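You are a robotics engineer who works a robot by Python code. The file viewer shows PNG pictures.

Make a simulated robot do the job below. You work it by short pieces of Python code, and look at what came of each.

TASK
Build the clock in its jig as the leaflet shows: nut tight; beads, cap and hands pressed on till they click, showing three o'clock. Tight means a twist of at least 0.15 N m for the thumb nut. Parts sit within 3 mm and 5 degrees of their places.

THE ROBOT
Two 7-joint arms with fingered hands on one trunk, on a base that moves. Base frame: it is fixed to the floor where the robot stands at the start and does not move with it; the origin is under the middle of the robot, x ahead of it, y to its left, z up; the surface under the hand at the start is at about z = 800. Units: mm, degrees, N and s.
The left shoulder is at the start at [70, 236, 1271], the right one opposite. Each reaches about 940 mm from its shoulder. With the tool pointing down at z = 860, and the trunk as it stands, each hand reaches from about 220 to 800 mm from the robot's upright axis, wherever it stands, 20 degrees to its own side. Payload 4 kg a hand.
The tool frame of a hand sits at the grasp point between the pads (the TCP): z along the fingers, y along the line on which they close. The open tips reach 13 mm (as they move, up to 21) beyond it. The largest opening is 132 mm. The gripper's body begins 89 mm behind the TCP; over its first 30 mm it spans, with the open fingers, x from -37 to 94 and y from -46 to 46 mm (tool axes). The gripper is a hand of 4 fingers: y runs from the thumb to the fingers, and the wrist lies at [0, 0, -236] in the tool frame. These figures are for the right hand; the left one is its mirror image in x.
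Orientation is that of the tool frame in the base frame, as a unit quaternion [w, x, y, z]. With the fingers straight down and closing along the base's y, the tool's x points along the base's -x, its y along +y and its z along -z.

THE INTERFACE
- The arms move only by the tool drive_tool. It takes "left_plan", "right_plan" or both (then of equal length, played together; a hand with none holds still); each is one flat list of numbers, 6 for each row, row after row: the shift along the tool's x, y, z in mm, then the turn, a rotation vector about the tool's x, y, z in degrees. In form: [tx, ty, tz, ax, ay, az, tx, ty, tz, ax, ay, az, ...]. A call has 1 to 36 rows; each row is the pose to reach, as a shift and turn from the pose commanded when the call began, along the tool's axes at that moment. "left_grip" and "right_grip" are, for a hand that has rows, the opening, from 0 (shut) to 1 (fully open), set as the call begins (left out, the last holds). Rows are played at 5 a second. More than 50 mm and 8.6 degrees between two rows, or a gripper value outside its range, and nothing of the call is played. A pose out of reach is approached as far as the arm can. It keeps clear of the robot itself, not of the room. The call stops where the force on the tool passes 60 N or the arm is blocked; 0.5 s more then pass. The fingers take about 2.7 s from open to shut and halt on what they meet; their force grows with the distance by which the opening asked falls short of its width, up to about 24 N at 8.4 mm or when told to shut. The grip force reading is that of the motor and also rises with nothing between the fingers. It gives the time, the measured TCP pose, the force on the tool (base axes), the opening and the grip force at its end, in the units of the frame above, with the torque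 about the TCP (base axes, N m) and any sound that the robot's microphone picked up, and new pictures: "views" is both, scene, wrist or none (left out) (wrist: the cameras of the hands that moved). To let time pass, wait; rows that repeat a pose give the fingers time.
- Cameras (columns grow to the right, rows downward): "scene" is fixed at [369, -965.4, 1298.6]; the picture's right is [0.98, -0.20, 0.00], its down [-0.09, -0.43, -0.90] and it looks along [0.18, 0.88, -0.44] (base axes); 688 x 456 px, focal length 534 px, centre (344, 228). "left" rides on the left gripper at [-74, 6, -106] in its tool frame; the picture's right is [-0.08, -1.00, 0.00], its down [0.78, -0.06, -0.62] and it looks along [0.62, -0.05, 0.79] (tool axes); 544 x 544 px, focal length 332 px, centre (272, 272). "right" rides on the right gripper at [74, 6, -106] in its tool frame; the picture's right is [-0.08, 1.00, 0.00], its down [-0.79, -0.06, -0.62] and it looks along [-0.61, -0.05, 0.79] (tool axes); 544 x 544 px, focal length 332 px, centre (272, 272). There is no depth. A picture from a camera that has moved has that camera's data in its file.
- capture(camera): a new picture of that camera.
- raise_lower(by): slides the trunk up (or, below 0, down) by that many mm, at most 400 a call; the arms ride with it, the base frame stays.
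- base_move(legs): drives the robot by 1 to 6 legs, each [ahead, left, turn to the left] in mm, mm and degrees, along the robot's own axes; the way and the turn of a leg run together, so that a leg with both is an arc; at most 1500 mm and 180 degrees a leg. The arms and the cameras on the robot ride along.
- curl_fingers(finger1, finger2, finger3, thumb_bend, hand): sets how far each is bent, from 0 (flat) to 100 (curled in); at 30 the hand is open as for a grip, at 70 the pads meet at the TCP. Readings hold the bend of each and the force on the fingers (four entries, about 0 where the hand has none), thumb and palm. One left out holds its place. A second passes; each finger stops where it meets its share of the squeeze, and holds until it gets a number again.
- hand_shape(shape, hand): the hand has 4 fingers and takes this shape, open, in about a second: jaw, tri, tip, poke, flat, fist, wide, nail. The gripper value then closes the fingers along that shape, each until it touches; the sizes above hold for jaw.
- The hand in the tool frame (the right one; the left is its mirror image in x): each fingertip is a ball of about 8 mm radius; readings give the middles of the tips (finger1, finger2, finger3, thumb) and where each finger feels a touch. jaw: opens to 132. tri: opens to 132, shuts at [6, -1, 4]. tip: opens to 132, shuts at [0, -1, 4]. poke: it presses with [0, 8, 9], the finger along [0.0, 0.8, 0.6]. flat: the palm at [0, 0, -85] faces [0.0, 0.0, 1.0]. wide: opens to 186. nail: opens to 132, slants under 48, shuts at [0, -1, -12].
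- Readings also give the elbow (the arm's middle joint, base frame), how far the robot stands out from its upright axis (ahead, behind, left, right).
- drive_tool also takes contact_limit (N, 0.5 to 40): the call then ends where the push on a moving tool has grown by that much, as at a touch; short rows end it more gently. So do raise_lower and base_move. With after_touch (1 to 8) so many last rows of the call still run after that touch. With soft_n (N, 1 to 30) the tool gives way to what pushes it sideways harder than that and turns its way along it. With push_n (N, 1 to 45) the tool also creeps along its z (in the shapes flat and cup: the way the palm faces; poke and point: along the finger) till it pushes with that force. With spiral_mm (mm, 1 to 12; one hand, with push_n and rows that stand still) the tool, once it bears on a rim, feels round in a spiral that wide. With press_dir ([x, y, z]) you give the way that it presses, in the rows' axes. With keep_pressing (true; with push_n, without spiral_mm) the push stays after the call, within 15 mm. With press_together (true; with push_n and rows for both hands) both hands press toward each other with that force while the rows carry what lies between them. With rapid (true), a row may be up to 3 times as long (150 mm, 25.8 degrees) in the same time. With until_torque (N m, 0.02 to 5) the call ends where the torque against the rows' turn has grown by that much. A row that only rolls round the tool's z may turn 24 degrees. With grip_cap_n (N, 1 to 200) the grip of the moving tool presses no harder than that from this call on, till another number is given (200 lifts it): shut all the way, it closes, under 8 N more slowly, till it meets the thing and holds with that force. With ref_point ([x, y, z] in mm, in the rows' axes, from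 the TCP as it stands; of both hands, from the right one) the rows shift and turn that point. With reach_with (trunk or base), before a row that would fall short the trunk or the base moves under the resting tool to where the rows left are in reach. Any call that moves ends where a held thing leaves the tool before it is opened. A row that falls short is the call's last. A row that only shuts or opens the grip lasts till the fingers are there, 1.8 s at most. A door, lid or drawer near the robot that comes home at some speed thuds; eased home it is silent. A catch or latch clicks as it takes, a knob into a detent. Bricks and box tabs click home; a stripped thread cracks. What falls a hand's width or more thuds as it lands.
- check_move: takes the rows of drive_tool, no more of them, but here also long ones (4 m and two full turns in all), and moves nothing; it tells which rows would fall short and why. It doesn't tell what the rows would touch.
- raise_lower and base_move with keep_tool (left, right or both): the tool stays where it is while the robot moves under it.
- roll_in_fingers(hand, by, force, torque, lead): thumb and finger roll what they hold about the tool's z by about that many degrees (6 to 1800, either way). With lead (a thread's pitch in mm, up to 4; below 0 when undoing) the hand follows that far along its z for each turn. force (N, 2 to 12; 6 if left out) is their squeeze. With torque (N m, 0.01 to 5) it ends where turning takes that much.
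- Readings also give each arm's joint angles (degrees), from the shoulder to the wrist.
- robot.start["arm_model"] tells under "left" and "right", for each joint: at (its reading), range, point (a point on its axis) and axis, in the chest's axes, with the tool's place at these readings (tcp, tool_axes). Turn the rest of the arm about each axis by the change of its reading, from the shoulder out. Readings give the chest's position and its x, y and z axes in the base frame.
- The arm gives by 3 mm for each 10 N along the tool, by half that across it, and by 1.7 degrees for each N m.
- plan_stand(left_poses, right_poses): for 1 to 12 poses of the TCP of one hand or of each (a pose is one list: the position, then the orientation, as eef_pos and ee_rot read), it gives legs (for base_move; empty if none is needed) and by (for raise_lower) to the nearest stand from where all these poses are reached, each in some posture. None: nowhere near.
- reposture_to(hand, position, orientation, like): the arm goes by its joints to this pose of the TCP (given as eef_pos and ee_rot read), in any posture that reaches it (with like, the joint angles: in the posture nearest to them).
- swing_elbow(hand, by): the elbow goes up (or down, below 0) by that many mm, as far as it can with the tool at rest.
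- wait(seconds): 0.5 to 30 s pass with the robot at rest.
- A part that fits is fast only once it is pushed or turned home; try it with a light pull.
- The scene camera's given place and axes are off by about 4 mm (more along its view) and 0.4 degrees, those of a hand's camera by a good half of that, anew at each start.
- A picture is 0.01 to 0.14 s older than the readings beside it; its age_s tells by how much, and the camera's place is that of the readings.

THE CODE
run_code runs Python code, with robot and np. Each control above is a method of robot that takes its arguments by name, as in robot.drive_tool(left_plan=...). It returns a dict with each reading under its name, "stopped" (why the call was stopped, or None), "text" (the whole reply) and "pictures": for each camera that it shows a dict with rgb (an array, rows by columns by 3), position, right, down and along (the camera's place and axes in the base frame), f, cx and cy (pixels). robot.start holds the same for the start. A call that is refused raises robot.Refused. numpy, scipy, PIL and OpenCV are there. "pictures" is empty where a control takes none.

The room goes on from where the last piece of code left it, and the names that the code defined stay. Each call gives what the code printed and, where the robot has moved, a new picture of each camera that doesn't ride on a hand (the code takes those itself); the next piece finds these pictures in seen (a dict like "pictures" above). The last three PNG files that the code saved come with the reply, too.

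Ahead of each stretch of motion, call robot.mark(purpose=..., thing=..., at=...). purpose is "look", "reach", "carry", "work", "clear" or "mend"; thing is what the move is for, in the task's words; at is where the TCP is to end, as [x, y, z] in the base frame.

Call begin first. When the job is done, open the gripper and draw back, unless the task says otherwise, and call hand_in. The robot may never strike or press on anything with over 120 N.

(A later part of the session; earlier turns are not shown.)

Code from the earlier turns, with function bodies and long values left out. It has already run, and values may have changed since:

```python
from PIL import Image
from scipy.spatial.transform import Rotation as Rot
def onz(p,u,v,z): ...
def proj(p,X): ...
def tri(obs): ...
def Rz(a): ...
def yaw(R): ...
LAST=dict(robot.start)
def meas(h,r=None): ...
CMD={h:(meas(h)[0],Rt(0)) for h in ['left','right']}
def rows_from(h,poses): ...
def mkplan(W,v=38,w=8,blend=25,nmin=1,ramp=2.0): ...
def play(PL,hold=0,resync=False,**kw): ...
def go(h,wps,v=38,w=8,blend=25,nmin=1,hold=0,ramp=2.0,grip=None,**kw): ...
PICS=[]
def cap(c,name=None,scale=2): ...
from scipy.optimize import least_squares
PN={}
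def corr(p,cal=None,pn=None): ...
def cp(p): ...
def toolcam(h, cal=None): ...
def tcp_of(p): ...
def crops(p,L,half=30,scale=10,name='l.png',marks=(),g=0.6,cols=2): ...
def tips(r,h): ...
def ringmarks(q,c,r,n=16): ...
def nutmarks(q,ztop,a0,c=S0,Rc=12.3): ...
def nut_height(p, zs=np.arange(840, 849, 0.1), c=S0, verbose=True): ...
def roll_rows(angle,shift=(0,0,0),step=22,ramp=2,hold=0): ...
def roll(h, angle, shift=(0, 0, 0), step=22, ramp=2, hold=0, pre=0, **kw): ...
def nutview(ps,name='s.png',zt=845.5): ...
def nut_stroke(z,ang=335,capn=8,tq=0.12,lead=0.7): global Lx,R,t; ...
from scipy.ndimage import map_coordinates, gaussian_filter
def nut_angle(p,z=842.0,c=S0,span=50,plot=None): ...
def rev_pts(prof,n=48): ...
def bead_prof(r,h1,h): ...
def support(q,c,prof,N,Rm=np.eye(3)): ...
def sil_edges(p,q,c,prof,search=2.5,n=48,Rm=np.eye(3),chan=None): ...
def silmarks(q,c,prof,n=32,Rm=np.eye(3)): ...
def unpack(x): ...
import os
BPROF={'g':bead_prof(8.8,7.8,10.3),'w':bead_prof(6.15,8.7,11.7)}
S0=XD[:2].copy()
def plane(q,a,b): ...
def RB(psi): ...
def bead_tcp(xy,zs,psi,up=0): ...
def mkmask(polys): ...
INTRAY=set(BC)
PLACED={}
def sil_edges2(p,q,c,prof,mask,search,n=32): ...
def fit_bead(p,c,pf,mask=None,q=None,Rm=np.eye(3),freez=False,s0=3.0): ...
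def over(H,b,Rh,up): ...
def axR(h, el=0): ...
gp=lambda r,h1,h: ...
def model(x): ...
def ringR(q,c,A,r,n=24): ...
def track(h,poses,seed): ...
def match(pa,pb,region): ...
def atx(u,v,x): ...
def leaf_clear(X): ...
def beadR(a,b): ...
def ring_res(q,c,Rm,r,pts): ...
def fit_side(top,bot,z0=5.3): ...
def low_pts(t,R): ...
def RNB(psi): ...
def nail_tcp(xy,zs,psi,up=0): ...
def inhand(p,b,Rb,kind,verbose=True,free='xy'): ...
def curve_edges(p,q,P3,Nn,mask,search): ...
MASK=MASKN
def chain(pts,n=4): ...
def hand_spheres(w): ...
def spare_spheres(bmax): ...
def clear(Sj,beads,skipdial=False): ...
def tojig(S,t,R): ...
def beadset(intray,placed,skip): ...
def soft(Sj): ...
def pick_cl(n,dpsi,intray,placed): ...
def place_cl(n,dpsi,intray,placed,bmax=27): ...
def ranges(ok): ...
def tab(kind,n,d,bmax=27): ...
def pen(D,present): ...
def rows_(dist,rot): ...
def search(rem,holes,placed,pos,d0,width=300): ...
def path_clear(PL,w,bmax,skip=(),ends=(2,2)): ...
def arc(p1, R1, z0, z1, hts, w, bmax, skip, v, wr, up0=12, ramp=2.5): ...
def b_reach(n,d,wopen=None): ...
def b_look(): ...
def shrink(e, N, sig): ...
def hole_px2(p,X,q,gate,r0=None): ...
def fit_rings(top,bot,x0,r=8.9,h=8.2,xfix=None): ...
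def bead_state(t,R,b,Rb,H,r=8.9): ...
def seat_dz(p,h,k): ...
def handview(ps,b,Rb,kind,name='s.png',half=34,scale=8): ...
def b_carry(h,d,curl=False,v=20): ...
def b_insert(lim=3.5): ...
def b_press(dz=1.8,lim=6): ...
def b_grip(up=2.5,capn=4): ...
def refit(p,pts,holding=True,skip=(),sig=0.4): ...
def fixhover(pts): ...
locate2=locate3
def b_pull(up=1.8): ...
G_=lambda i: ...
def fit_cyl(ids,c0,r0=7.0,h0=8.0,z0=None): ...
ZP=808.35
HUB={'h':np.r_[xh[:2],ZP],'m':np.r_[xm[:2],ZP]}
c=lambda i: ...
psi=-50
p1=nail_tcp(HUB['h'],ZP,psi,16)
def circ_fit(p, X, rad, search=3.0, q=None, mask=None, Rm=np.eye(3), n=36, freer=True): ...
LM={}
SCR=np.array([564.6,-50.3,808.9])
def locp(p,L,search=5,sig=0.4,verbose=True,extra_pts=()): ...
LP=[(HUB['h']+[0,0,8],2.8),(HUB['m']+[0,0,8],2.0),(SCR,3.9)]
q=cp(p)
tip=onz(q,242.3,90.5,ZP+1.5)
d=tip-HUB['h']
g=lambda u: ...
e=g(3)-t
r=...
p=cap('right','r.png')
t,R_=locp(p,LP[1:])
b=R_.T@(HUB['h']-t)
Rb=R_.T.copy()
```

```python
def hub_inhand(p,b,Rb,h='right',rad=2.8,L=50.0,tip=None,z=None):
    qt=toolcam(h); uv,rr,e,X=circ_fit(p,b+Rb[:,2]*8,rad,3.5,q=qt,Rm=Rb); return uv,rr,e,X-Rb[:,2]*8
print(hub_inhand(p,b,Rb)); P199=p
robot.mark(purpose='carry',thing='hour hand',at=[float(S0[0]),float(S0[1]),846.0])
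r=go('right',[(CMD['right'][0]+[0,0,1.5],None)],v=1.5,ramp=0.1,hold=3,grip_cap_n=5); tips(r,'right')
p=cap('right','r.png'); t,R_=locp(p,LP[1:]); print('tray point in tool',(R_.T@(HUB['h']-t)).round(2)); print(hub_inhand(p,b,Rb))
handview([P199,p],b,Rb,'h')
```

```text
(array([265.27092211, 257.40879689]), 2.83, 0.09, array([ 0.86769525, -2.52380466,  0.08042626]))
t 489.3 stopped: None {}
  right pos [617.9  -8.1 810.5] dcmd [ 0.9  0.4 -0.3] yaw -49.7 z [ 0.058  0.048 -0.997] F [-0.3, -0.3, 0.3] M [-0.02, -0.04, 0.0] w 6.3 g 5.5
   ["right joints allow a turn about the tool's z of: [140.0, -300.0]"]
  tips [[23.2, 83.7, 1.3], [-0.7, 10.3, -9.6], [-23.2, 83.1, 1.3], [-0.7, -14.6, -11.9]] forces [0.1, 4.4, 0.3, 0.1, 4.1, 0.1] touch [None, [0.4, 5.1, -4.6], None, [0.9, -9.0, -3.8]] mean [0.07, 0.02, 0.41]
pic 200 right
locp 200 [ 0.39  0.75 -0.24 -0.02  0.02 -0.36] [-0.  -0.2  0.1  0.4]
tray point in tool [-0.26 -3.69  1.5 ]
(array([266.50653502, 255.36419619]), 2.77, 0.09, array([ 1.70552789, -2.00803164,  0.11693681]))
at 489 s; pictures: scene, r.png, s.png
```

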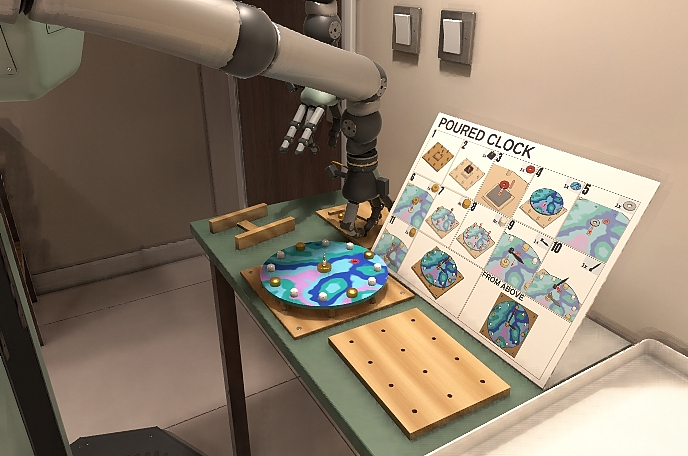

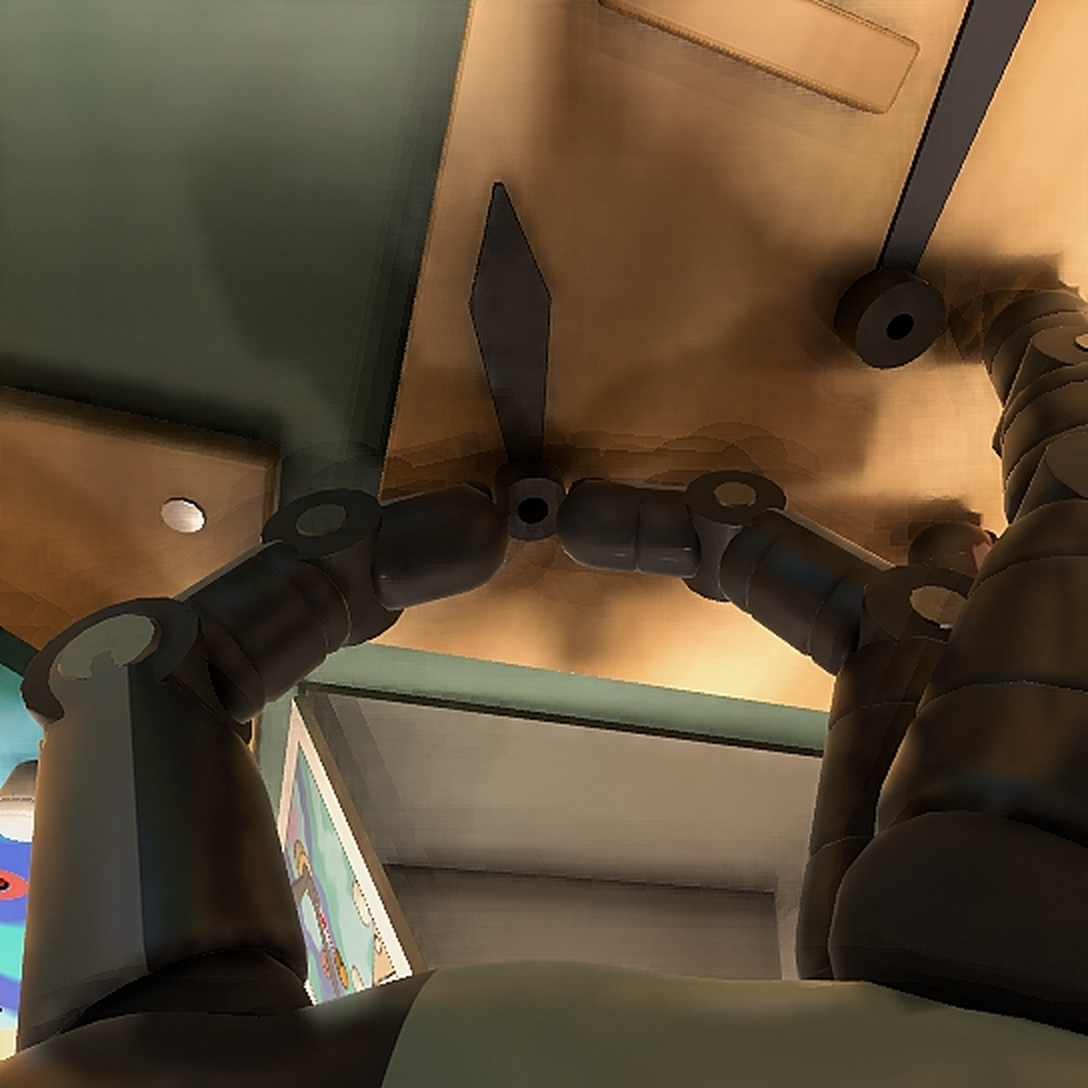

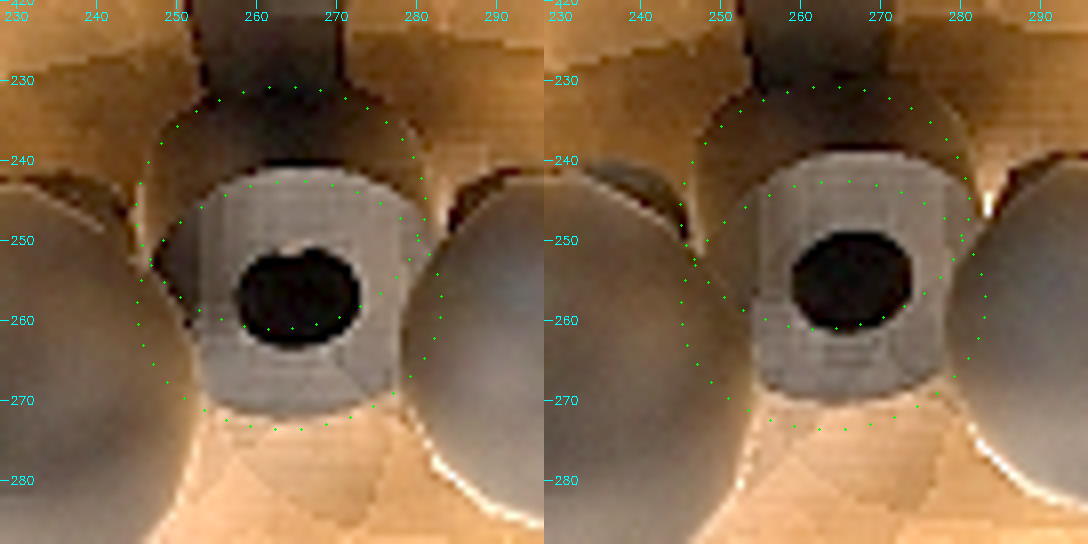

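```python
def blade_poly(s): # root half-width at x=9, shoulder x, shoulder half-width, tip x, tip half-width
    w0,xs,ws,xt,wt=s; return np.array([[9,w0],[xs,ws],[xt,wt],[xt,-wt],[xs,-ws],[9,-w0]],float)
def blade_pts(s,zt=1.5):
    P=blade_poly(s); out=[]
    for (a,b_),n in zip(zip(P[:-1],P[1:]),(10,7,1,7,10)):
        d=(b_-a)/np.linalg.norm(b_-a); nn=np.array([-d[1],d[0]])
        for f in ((np.linspace(0.12,0.88,n)) if n>1 else [0.5]*3): out.append(np.r_[a+(b_-a)*f,zt,nn,0])
    return np.array(out)
def edge_obs(p,q,X,Xn,search,mask=None):
    a=proj(q,X); N=proj(q,X+Xn*0.3)-a; 
    T=proj(q,X+np.cross(np.cross(Xn[0],Xn[len(Xn)//2]),Xn)/np.linalg.norm(np.cross(Xn[0],Xn[len(Xn)//2]))*0.3)-a; M=np.c_[T[:,1],-T[:,0]]; M/=np.linalg.norm(M,axis=1)[:,None]; N=M*np.sign((M*N).sum(1))[:,None]
    if 'sm' not in p: p['sm']=[gaussian_filter(p['rgb'][...,k].astype(float),0.5) for k in range(3)]
    s=np.arange(-search,search+.01,0.1); UV=a[:,None]+N[:,None]*s[None,:,None]
    pr=np.stack([map_coordinates(I_,[UV[...,1]-.5,UV[...,0]-.5],order=3,mode='nearest') for I_ in p['sm']],-1)
    g=np.linalg.norm(np.gradient(pr,axis=1),axis=-1); j=g.argmax(1); ok=(j>0)&(j<len(s)-1)&(g.max(1)>0.3)&(a>3).all(1)&(a<541).all(1)
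    if mask is not None: I=np.clip(a,0,543).astype(int); ok&=mask[I[:,1],I[:,0]]==0
    return ok,N,(a*N).sum(1)+s[j]
def fit_blade_shape(p,c0,hd,s0,searches=(7,3,1.5)):
    q=cp(p); x=np.r_[hd,s0]
    W=lambda x:(lambda B,A:(c0+B[:,:3]@A.T,B[:,3:]@A.T))(blade_pts(x[1:]),Rz(x[0]))
    for sr_ in searches:
        ok,N,s=edge_obs(p,q,*W(x),sr_)
        so=least_squares(lambda y:np.r_[((proj(q,W(y)[0])*N).sum(1)-s)[ok],(y[1:]-s0)*0.05],x,loss='soft_l1',f_scale=0.3); x=so.x
    print(p['id'],x.round(2),np.median(np.abs(so.fun)).round(2),ok.sum()); return x
for i in (197,198):
    p_=G_(i); hc=circ_fit(p_,HUB['h']+[0,0,8],2.8,2)[3]-[0,0,8]; x=fit_blade_shape(p_,hc,128.5,np.array([3.2,35,6.3,51,0.7]))
BL={'h':x[1:]}
def fit_hand(p,h,k,b,Rb,searches=(6,2.5,1.5),sig=(1.0,1.0,0.4,4,4,6),hole=True,mask=None,q=None):
    # pose of a clock hand (b: hub bottom centre, Rb: x along the blade, z up) in the frame of camera q (default: tool frame)
    q=q or toolcam(h); B=blade_pts(BL[k]); x=np.zeros(6); rad={'h':2.8,'m':2.0}[k]
    pose=lambda x:(b+x[:3],Rb@Rot.from_rotvec(x[3:],degrees=True).as_matrix())
    for sr_ in searches:
        c_,A=pose(x); ok,N,s=edge_obs(p,q,c_+B[:,:3]@A.T,B[:,3:]@A.T,sr_,mask)
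        Nh,sh=sil_edges(p,q,c_+A[:,2]*8,[(rad,0),(rad,0.001)],min(sr_,3.5),24,A)
        Ns,ss=sil_edges(p,q,c_,BPROF[k],min(sr_,3),96,A); kk=((Ns[:,1]>0.85)|((Ns[:,1]<-0.25)&(Ns[:,1]>-0.72))); Ns,ss=Ns[kk],ss[kk]
        def f(y):
            c_,A=pose(y)
            return np.r_[((proj(q,c_+B[:,:3]@A.T)*N).sum(1)-s)[ok]/0.6,(support(q,c_+A[:,2]*8,[(rad,0),(rad,0.001)],Nh,A)[0]-sh)/0.5*hole,(support(q,c_,BPROF[k],Ns,A)[0]-ss)/0.8,y/np.array(sig)]
        so=least_squares(f,x,loss='soft_l1',f_scale=0.7); x=so.x
    print('hand pose',p['id'],pose(x)[0].round(2),'turn',x[3:].round(1),'res',np.median(np.abs(so.fun)).round(2),ok.sum()); return pose(x)
def handmarks(q,k,b,Rb):
    B=blade_pts(BL[k]); return ringR(q,b,Rb,6.85,36)+ringR(q,b+Rb[:,2]*8,Rb,6.85,36)+ringR(q,b+Rb[:,2]*8,Rb,{'h':2.8,'m':2.0}[k],16)+[tuple(v) for v in proj(q,b+B[:,:3]@Rb.T)]
p=G_(200); t,R_=tcp_of(p); b0=np.array([0.8,-2.1,1.4]); Rb0=R_.T@Rz(130)
b,Rb=fit_hand(p,'right','h',b0,Rb0)
crops(p,[(262,185)],105,5,'s.png',cols=1,g=0.6,marks=handmarks(toolcam('right'),'h',b,Rb))
A=R_@Rb; print('world axis',A[:,2].round(3),'heading',np.degrees(np.arctan2(A[1,0],A[0,0])).round(2))
```

```text
197 [128.82   3.38  35.37   6.49  52.08   0.62] 0.08 37
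198 [128.7    3.41  35.5    6.55  52.35   0.56] 0.12 37
hand pose 200 [ 0.6  -2.53  1.6 ] turn [3.  0.3 0.4] res 0.3 37
world axis [0.037 0.038 0.999] heading 130.36
at 489 s; pictures: s.png
```

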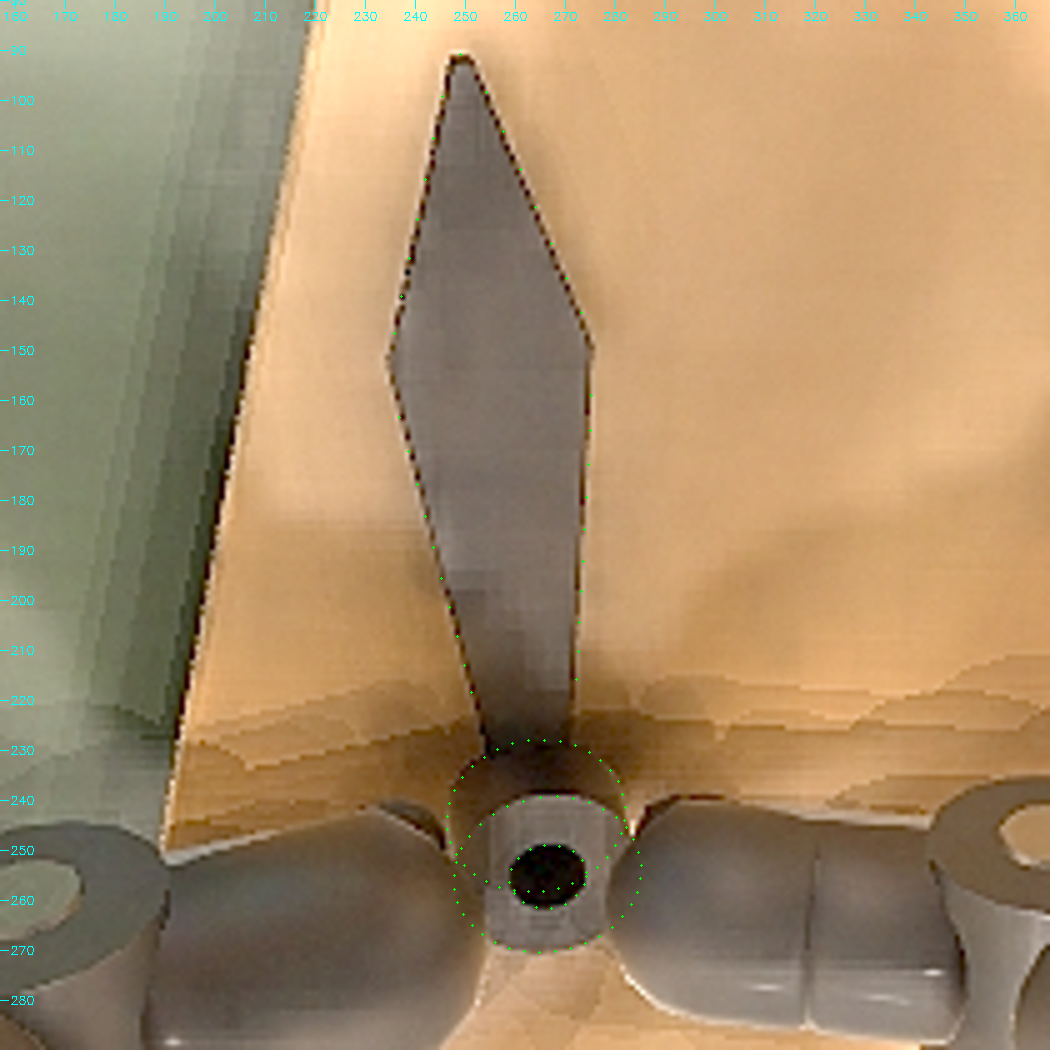

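```python
for i in (198,199):
    p_=G_(i); t_,R2=tcp_of(p_); bb,RR=fit_hand(p_,'right','h',R2.T@(HUB['h']-t_),R2.T@Rz(129))
L=[]
for p_ in PICS:
    if p_['id']>=100 and p_.get('nland',0)>=1 and p_['cam']=='right':
        q=cp(p_); ok=True
        for z in (845,865):
            X=np.r_[S0,z]; u,v=proj(q,X); dep=(X-q['position'])@q['along']
            ok&=bool(10<u<534 and 10<v<534 and 50<dep<260 and MASK[True][int(v),int(u)]==0)
        if ok: L.append(p_['id'])
print(L,[round(yaw(G_(i)['R'])) for i in L],[G_(i)['nland'] for i in L])
```

```text
hand pose 198 [-0.49 -2.34  1.06] turn [ 0.   0.4 -0.3] res 0.26 37
hand pose 199 [ 0.62 -2.64  0.4 ] turn [ 0.5 -0.1  1.4] res 0.25 37
[105, 110, 137, 138, 139, 140, 150, 151, 152] [119, 119, 134, 134, 134, 134, 169, 169, 169] [7, 7, 7, 6, 6, 7, 7, 7, 8]
at 489 s; pictures: none, as the robot has not moved
```

```python
SH=[(842.7,2.6),(851.8,2.6),(851.8,1.6),(860.5,1.6),(860.5,0.9),(865,0.9)]
def shm(q,c_): return [m for z,rr_ in SH for m in ringmarks(q,[c_[0],c_[1],z],rr_,12)]
ims=[]
for i in (105,110,138,150,151,152):
    p_=G_(i); q=cp(p_); crops(p_,[tuple(proj(q,np.r_[S0,853]))],30,8,'/tmp/t.png',cols=1,g=0.7,marks=shm(q,S0)); ims.append(np.array(Image.open('/tmp/t.png')))
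os.remove('/tmp/t.png'); Image.fromarray(np.vstack([np.hstack(ims[:3]),np.hstack(ims[3:])])).save('s.png')
```

```text
at 489 s; pictures: s.png
```

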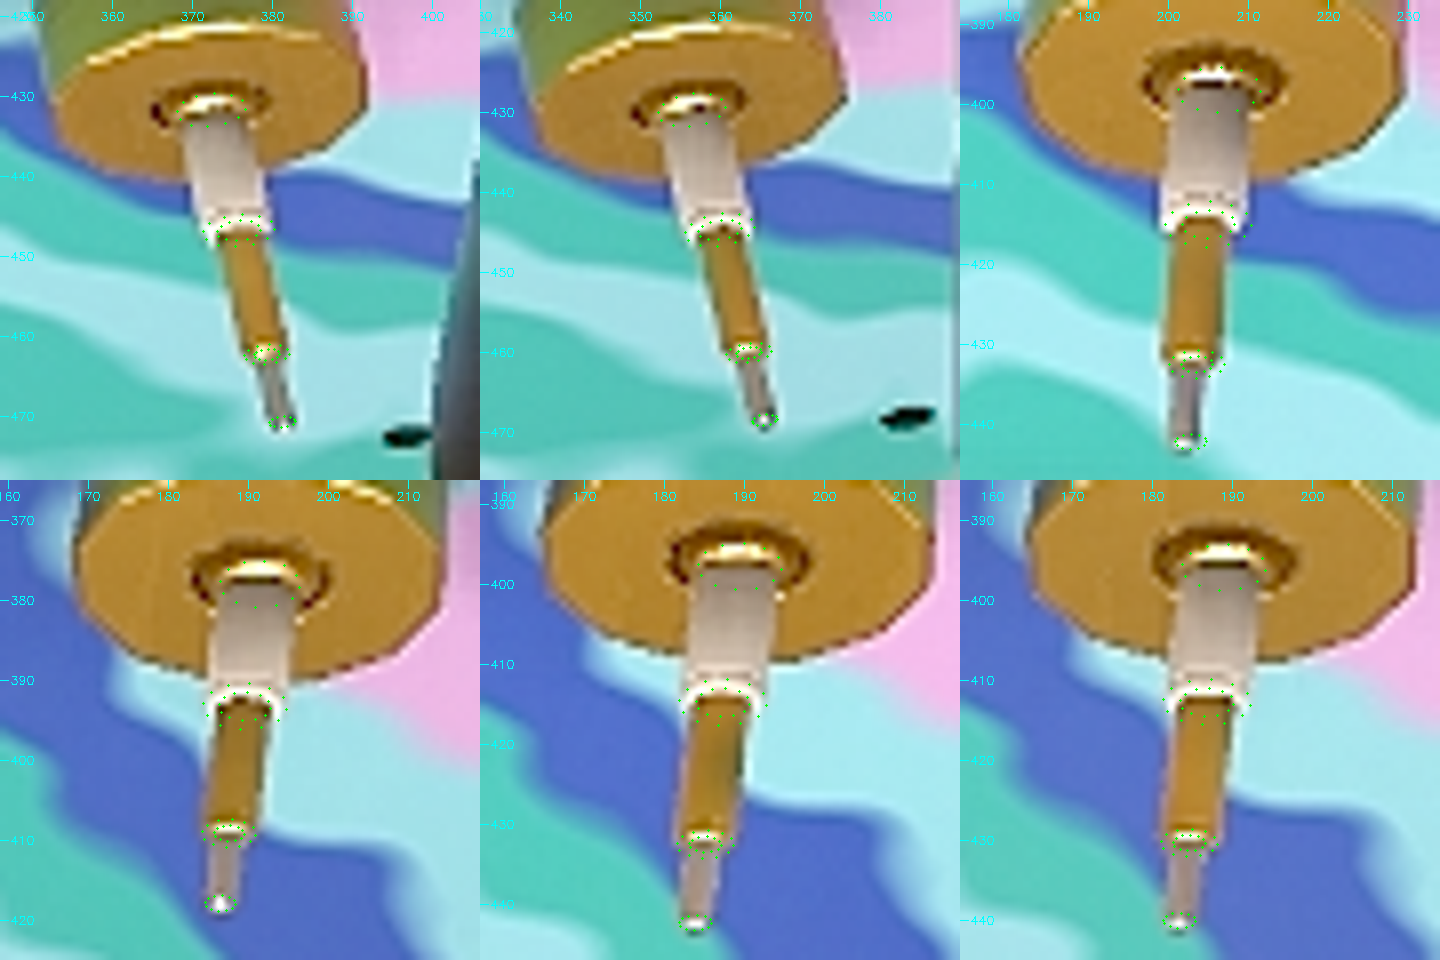

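```python
SS=np.array([504.4,-174.5]); HD={'h':18.85-90,'m':18.85}
def Rfor(Rb,hd,psi0):
    # hand orientation (usual lean) that gives the blade the heading hd
    A=RNB(psi0)@Rb; d=(hd-np.degrees(np.arctan2(A[1,0],A[0,0]))+180)%360-180; return RNB(psi0+d),psi0+d
b=np.array([0.65,-2.45,1.5]); Rh,psi2=Rfor(Rb,HD['h'],108); print(psi2)
p0,R0=CMD['right']; p1=np.r_[SS,870.0]-Rh@b
PL=mkplan({'right':[(p0+[0,0,42],None),(np.r_[(p0[:2]*0.6+p1[:2]*0.4),878],RNB(-50+0.4*(psi2+50))),(np.r_[p1[:2],882],Rh),(p1,Rh)]},v=20,w=7,blend=14,ramp=3.5)
print(len(PL['right']),path_clear(PL,13,27,()))
Bp=np.array([[x_,0,1.,7.] for x_ in (0,12,24,36,46)]); 
for i,(p_,R2) in enumerate(PL['right']):
    S=np.c_[b+Bp[:,:3]@Rb.T,Bp[:,3]]; cl=clear(tojig(S,p_,R2),beadset(INTRAY,PLACED,None)); k=min(cl,key=cl.get); print(i,p_.round(0),round(yaw(R2)),k,round(cl[k],1))
print(robot.check_move(right_plan=rows_from('right',PL['right']+[(p1-[0,0,28],Rh)]))['text'])
```

```text
109.04684300316498
29 (19.4, 'nut', 26)
0 [617.  -8. 814.] -50 dial 83.4
1 [617.  -8. 822.] -50 dial 82.4
2 [617.  -8. 836.] -50 dial 82.1
3 [614. -12. 852.] -48 dial 79.4
4 [611. -18. 856.] -41 dial 74.0
5 [606. -25. 859.] -35 dial 66.6
6 [601. -32. 862.] -28 dial 58.6
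7 [596. -39. 864.] -21 dial 49.2
8 [591. -46. 867.] -14 dial 40.2
9 [586. -53. 870.] -7 dial 33.9
10 [581. -61. 873.] 0 10 26.9
11 [576. -68. 875.] 7 10 23.5
12 [571. -75. 877.] 14 10 24.5
13 [566. -82. 878.] 21 10 27.8
14 [561. -90. 879.] 28 11 27.5
15 [556. -97. 879.] 34 11 26.9
16 [ 551. -104.  879.] 41 11 27.7
17 [ 546. -111.  879.] 48 nut 23.8
18 [ 541. -118.  880.] 55 nut 16.0
19 [ 536. -126.  880.] 62 nut 11.2
20 [ 531. -133.  880.] 69 nut 10.6
21 [ 526. -140.  881.] 76 nut 12.5
22 [ 521. -147.  881.] 83 nut 13.5
23 [ 516. -154.  881.] 90 nut 12.7
24 [ 511. -162.  881.] 97 nut 10.8
25 [ 506. -169.  882.] 103 nut 9.8
26 [ 503. -173.  881.] 108 nut 8.4
27 [ 502. -175.  875.] 109 nut 1.8
28 [ 502. -175.  872.] 109 nut -1.0
every row is in reach
right fingertips at the last pose, as now bent (base frame): [[430.0, -226.0, 852.0], [491.0, -180.0, 856.0], [415.0, -182.0, 851.0], [516.0, -171.0, 856.0]]
at 489 s; pictures: scene
```

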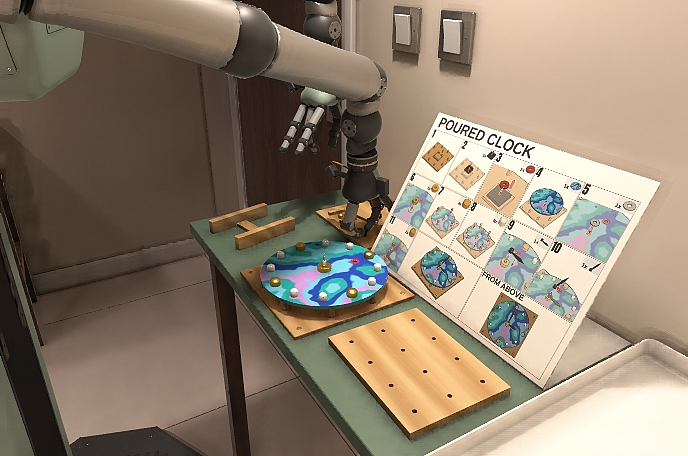

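```python
tl,Rl=meas('left',LAST); Lt=np.array(LAST['left_fingertips'])@Rl.T+tl; S=hand_spheres(13)
dm=min((np.linalg.norm((S[:,:3]@R2.T+p_)[:,None]-Lt[None],axis=2)-S[:,3:4]-9).min() for p_,R2 in PL['right']); print('gap to left fingers',dm)
assert dm>15
robot.mark(purpose='carry',thing='hour hand',at=list(map(float,p1-[0,0,26])))
r=play(PL); tips(r,'right')
p=cap('right','r.png'); t,R_=locate2(p,holding=True,tray=False); b2,Rb2=fit_hand(p,'right','h',b,Rb)
A=R_@Rb2; print('hub - shaft',(t+R_@b2-np.r_[SS,865]).round(2),'axis',A[:,2].round(3),'heading',np.degrees(np.arctan2(A[1,0],A[0,0])).round(2))
crops(p,[(262,185)],105,5,'s.png',cols=1,g=0.6,marks=handmarks(toolcam('right'),'h',b2,Rb2)+shm(cp(p),SS))
```

```text
gap to left fingers 26.830787208066383
t 495.3 stopped: None {}
  right pos [ 501.2 -177.   873.9] dcmd [-0.8 -2.4  2.2] yaw 109.4 z [-0.081 -0.035 -0.996] F [-0.1, 0.5, 0.5] M [0.01, 0.01, -0.03] w 6.4 g 4.7
   ["right joints allow a turn about the tool's z of: [210.0, -150.0]"]
  tips [[23.5, 82.3, 2.1], [-0.3, 9.7, -10.6], [-23.2, 83.1, 1.3], [-0.7, -14.6, -11.9]] forces [0.1, 5.1, 0.0, 0.0, 4.7, 0.0] touch [None, [0.8, 4.9, -4.2], None, [0.2, -9.6, -3.8]] mean None
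pic 201 right
locate 201 [ 1.64  0.74  1.38  0.    0.02 -0.05] {'12': 0.1, '9': 0.6, '6': 0.5, '10': 0.5, '1': 1.5, '5': 0.4, '8': 0.6} {} {'rim': (83, 0.17), 'red': (30, 0.15)}
hand pose 201 [ 0.52 -2.6   1.58] turn [-1.4  0.2 -0.4] res 0.29 37
hub - shaft [-0.89 -2.12  6.6 ] axis [-0.011 -0.002  1.   ] heading -71.27
at 495 s; pictures: scene, r.png, s.png
```

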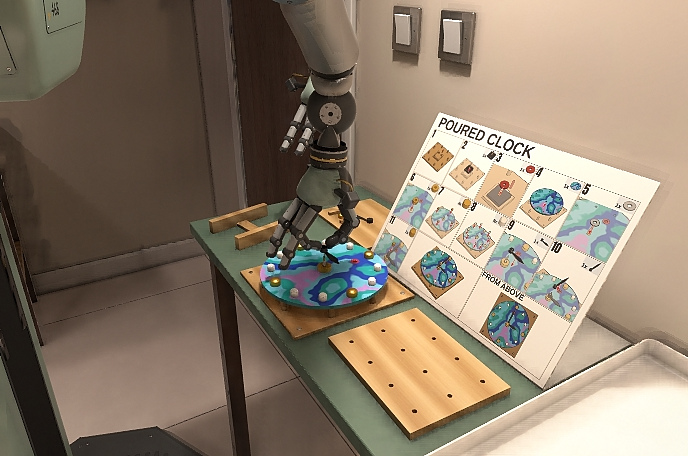

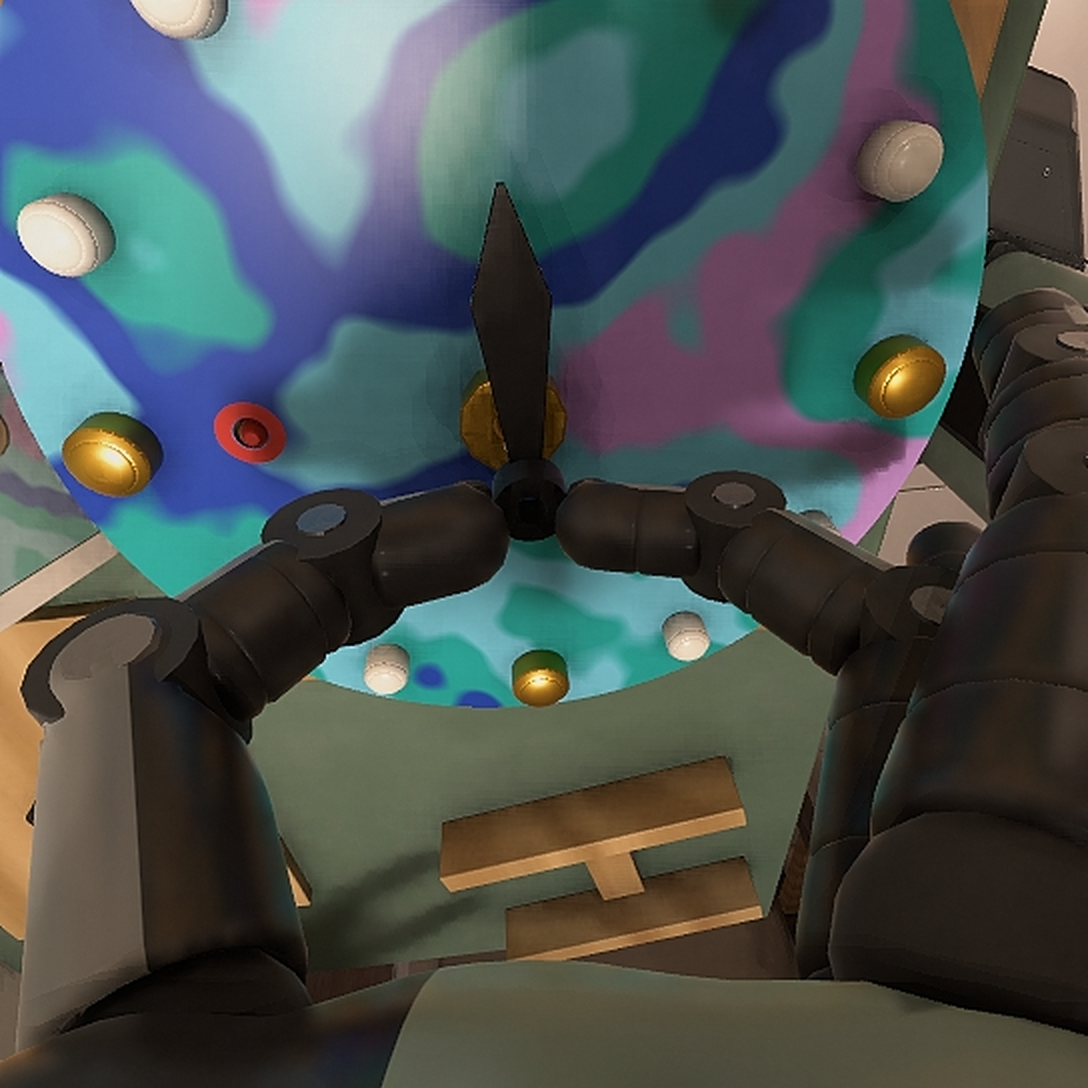

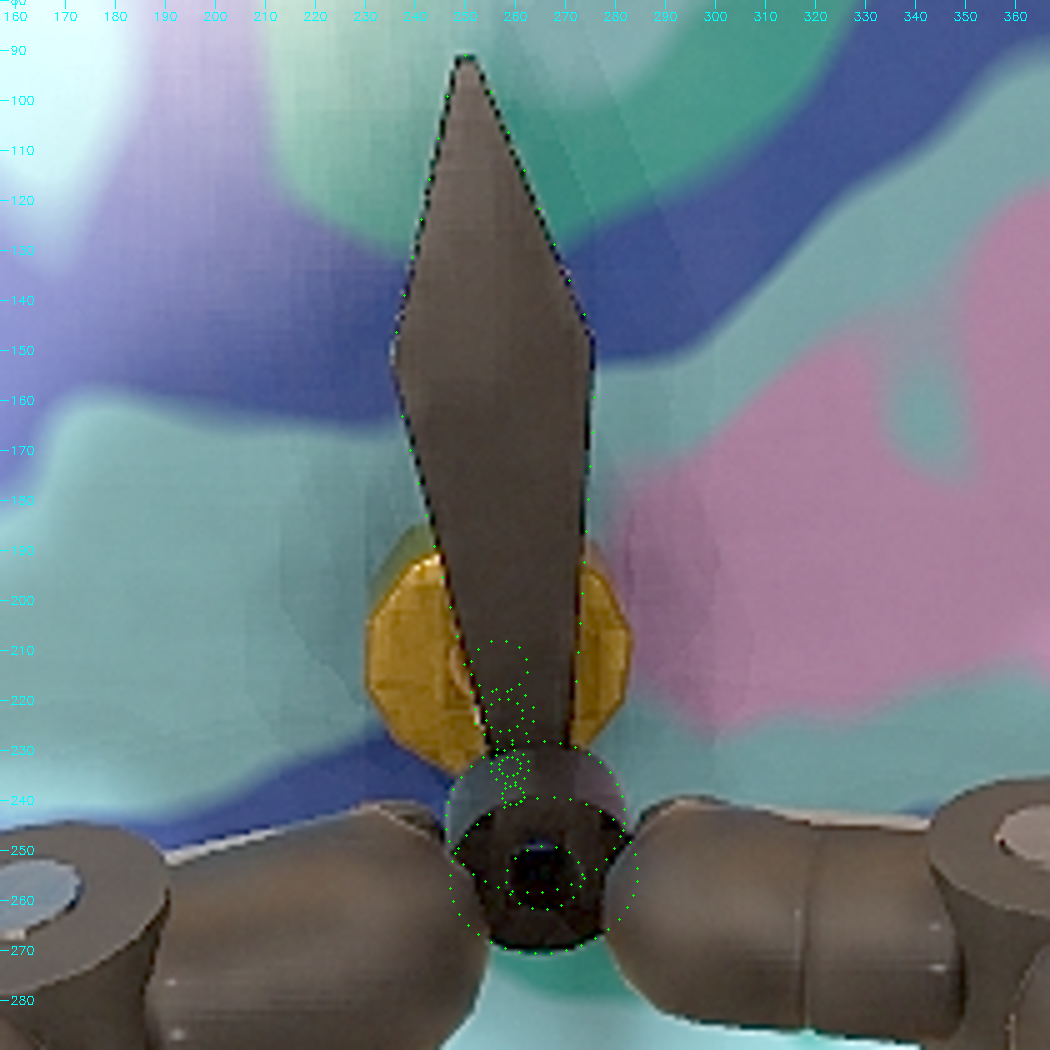

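```python
b,Rb=b2,Rb2; Rc=CMD['right'][1]
def hub_now(p,h,k,b,Rb,hole=True,mask=None):
    t,R_=locate2(p,holding=True,tray=False); b2,Rb2=fit_hand(p,h,k,b,Rb,searches=(3,2,1.5),hole=hole); A=R_@Rb2; c_=t+R_@b2
    print('hub bottom - shaft',(c_-np.r_[SS,0]).round(2),'axis',A[:,2].round(3),'heading',np.degrees(np.arctan2(A[1,0],A[0,0])).round(2)); return t,R_,b2,Rb2,c_
c_=t+R_@b; CMD['right']=(t,Rc); at=lambda z:t+(np.r_[SS,z]-c_)
robot.mark(purpose='work',thing='hour hand',at=list(map(float,at(843.5))))
r=go('right',[(at(867.5),None),(at(853.5),None)],v=2.6,blend=1.5,ramp=1.0,contact_limit=3); tips(r,'right')
p=cap('right','r.png'); t,R_,b2,Rb2,c_=hub_now(p,'right','h',b,Rb,hole=False)
crops(p,[(262,240)],45,11,'s.png',cols=1,g=0.6,marks=handmarks(toolcam('right'),'h',b2,Rb2)+shm(cp(p),SS))
```

```text
t 497.5 stopped: None {}
  right pos [ 501.9 -175.   854.5] dcmd [-0.  -0.2 -0.8] yaw 109.4 z [-0.081 -0.035 -0.996] F [0.7, -0.6, -0.1] M [-0.02, -0.01, 0.0] w 6.4 g 5.2
   ["right joints allow a turn about the tool's z of: [210.0, -150.0]"]
  tips [[23.5, 82.3, 2.1], [-0.3, 9.7, -10.6], [-23.2, 83.1, 1.3], [-0.7, -14.6, -11.9]] forces [0.1, 5.1, 0.1, 0.1, 4.7, 0.0] touch [None, [1.0, 5.4, -4.3], None, [0.9, -9.3, -3.9]] mean None
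pic 202 right
locate 202 [ 0.79 -0.52 -0.06  0.05  0.03 -0.05] {'12': 0.6, '9': 0.8, '10': 0.6, '5': 0.2, '8': 0.8} {} {'rim': (74, 0.2), 'red': (22, 0.13)}
hand pose 202 [ 0.42 -2.52  1.66] turn [-3.1  0.8  0. ] res 0.22 37
hub bottom - shaft [-5.3000e-01 -5.2000e-01  8.5293e+02] axis [ 0.044 -0.001  0.999] heading -71.34
at 498 s; pictures: scene, r.png, s.png
```

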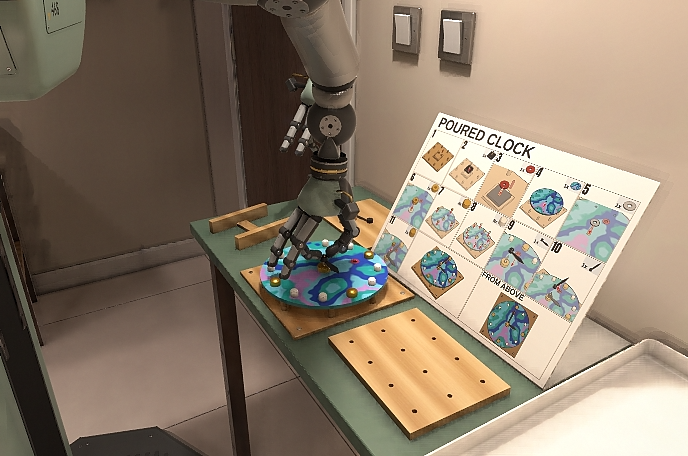

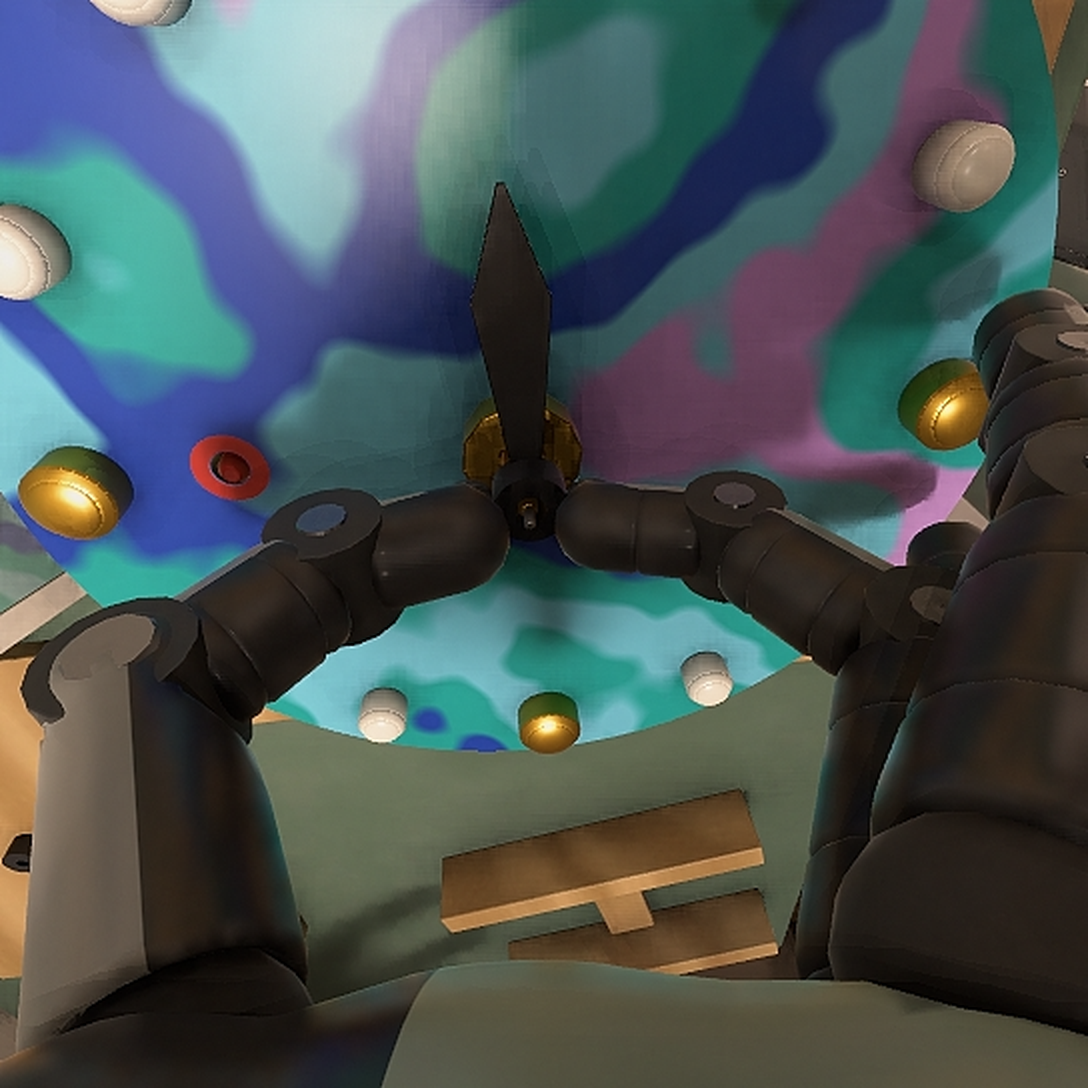

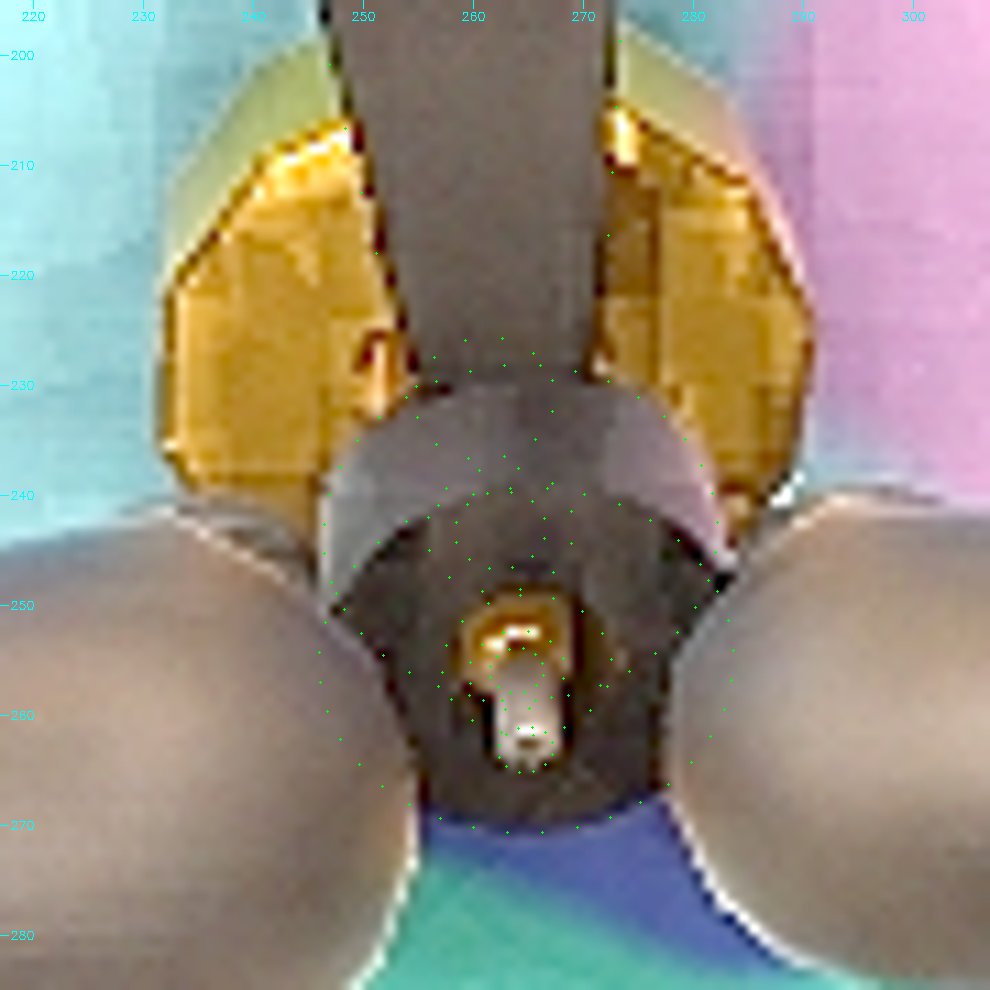

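```python
np.set_printoptions(suppress=True)
c_=t+R_@b; CMD['right']=(t,Rc); at=lambda z:t+(np.r_[SS,z]-c_); print((c_-np.r_[SS,0]).round(2))
r=go('right',[(at(852.2),None),(at(840.0),None)],v=1.5,blend=0.3,ramp=0.8,contact_limit=5,hold=1); tips(r,'right')
p=cap('right','r.png'); t,R_,b2,Rb2,c_=hub_now(p,'right','h',b,Rb,hole=False)
crops(p,[(262,250)],45,11,'s.png',cols=1,g=0.6,marks=shm(cp(p),SS))
```

```text
[ -0.42  -0.59 853.01]
t 500.0 stopped: stopped in row 10 (right hand): the force on the tool changed by as much as was asked; the commanded pose now lies on the row's line, as far along as the tool got {'heard': 'snap'}
  right pos [ 502.4 -174.5  846.3] dcmd [0. 0. 0.] yaw 109.4 z [-0.081 -0.035 -0.996] F [0.0, 0.1, -0.1] M [0.04, -0.02, 0.03] w 7.5 g 5.7
   ["right joints allow a turn about the tool's z of: [210.0, -150.0]", 'heard: snap', "stopped in row 10 (right hand): the force on the tool changed by as much as was asked; the commanded pose now lies on the row's line, as far along as the tool got"]
  tips [[23.5, 82.3, 2.1], [-0.1, 10.9, -10.3], [-23.2, 83.1, 1.3], [-0.7, -14.6, -11.9]] forces [0.0, 4.6, 0.0, 0.1, 5.1, 0.0] touch [None, [1.1, 6.0, -3.8], None, [0.7, -8.0, -4.4]] mean None
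pic 203 right
locate 203 [ 1.14 -0.75 -0.   -0.01  0.03 -0.02] {'12': 0.4, '9': 0.8, '10': 0.6, '5': 0.3, '8': 0.6} {} {'rim': (49, 0.16), 'red': (19, 0.12)}
hand pose 203 [ 0.42 -2.16  1.88] turn [-0.6 -0.6 -0.4] res 0.39 37
hub bottom - shaft [ -0.04  -0.03 844.04] axis [-0.004  0.011  1.   ] heading -71.71
at 500 s; pictures: scene, r.png, s.png
```

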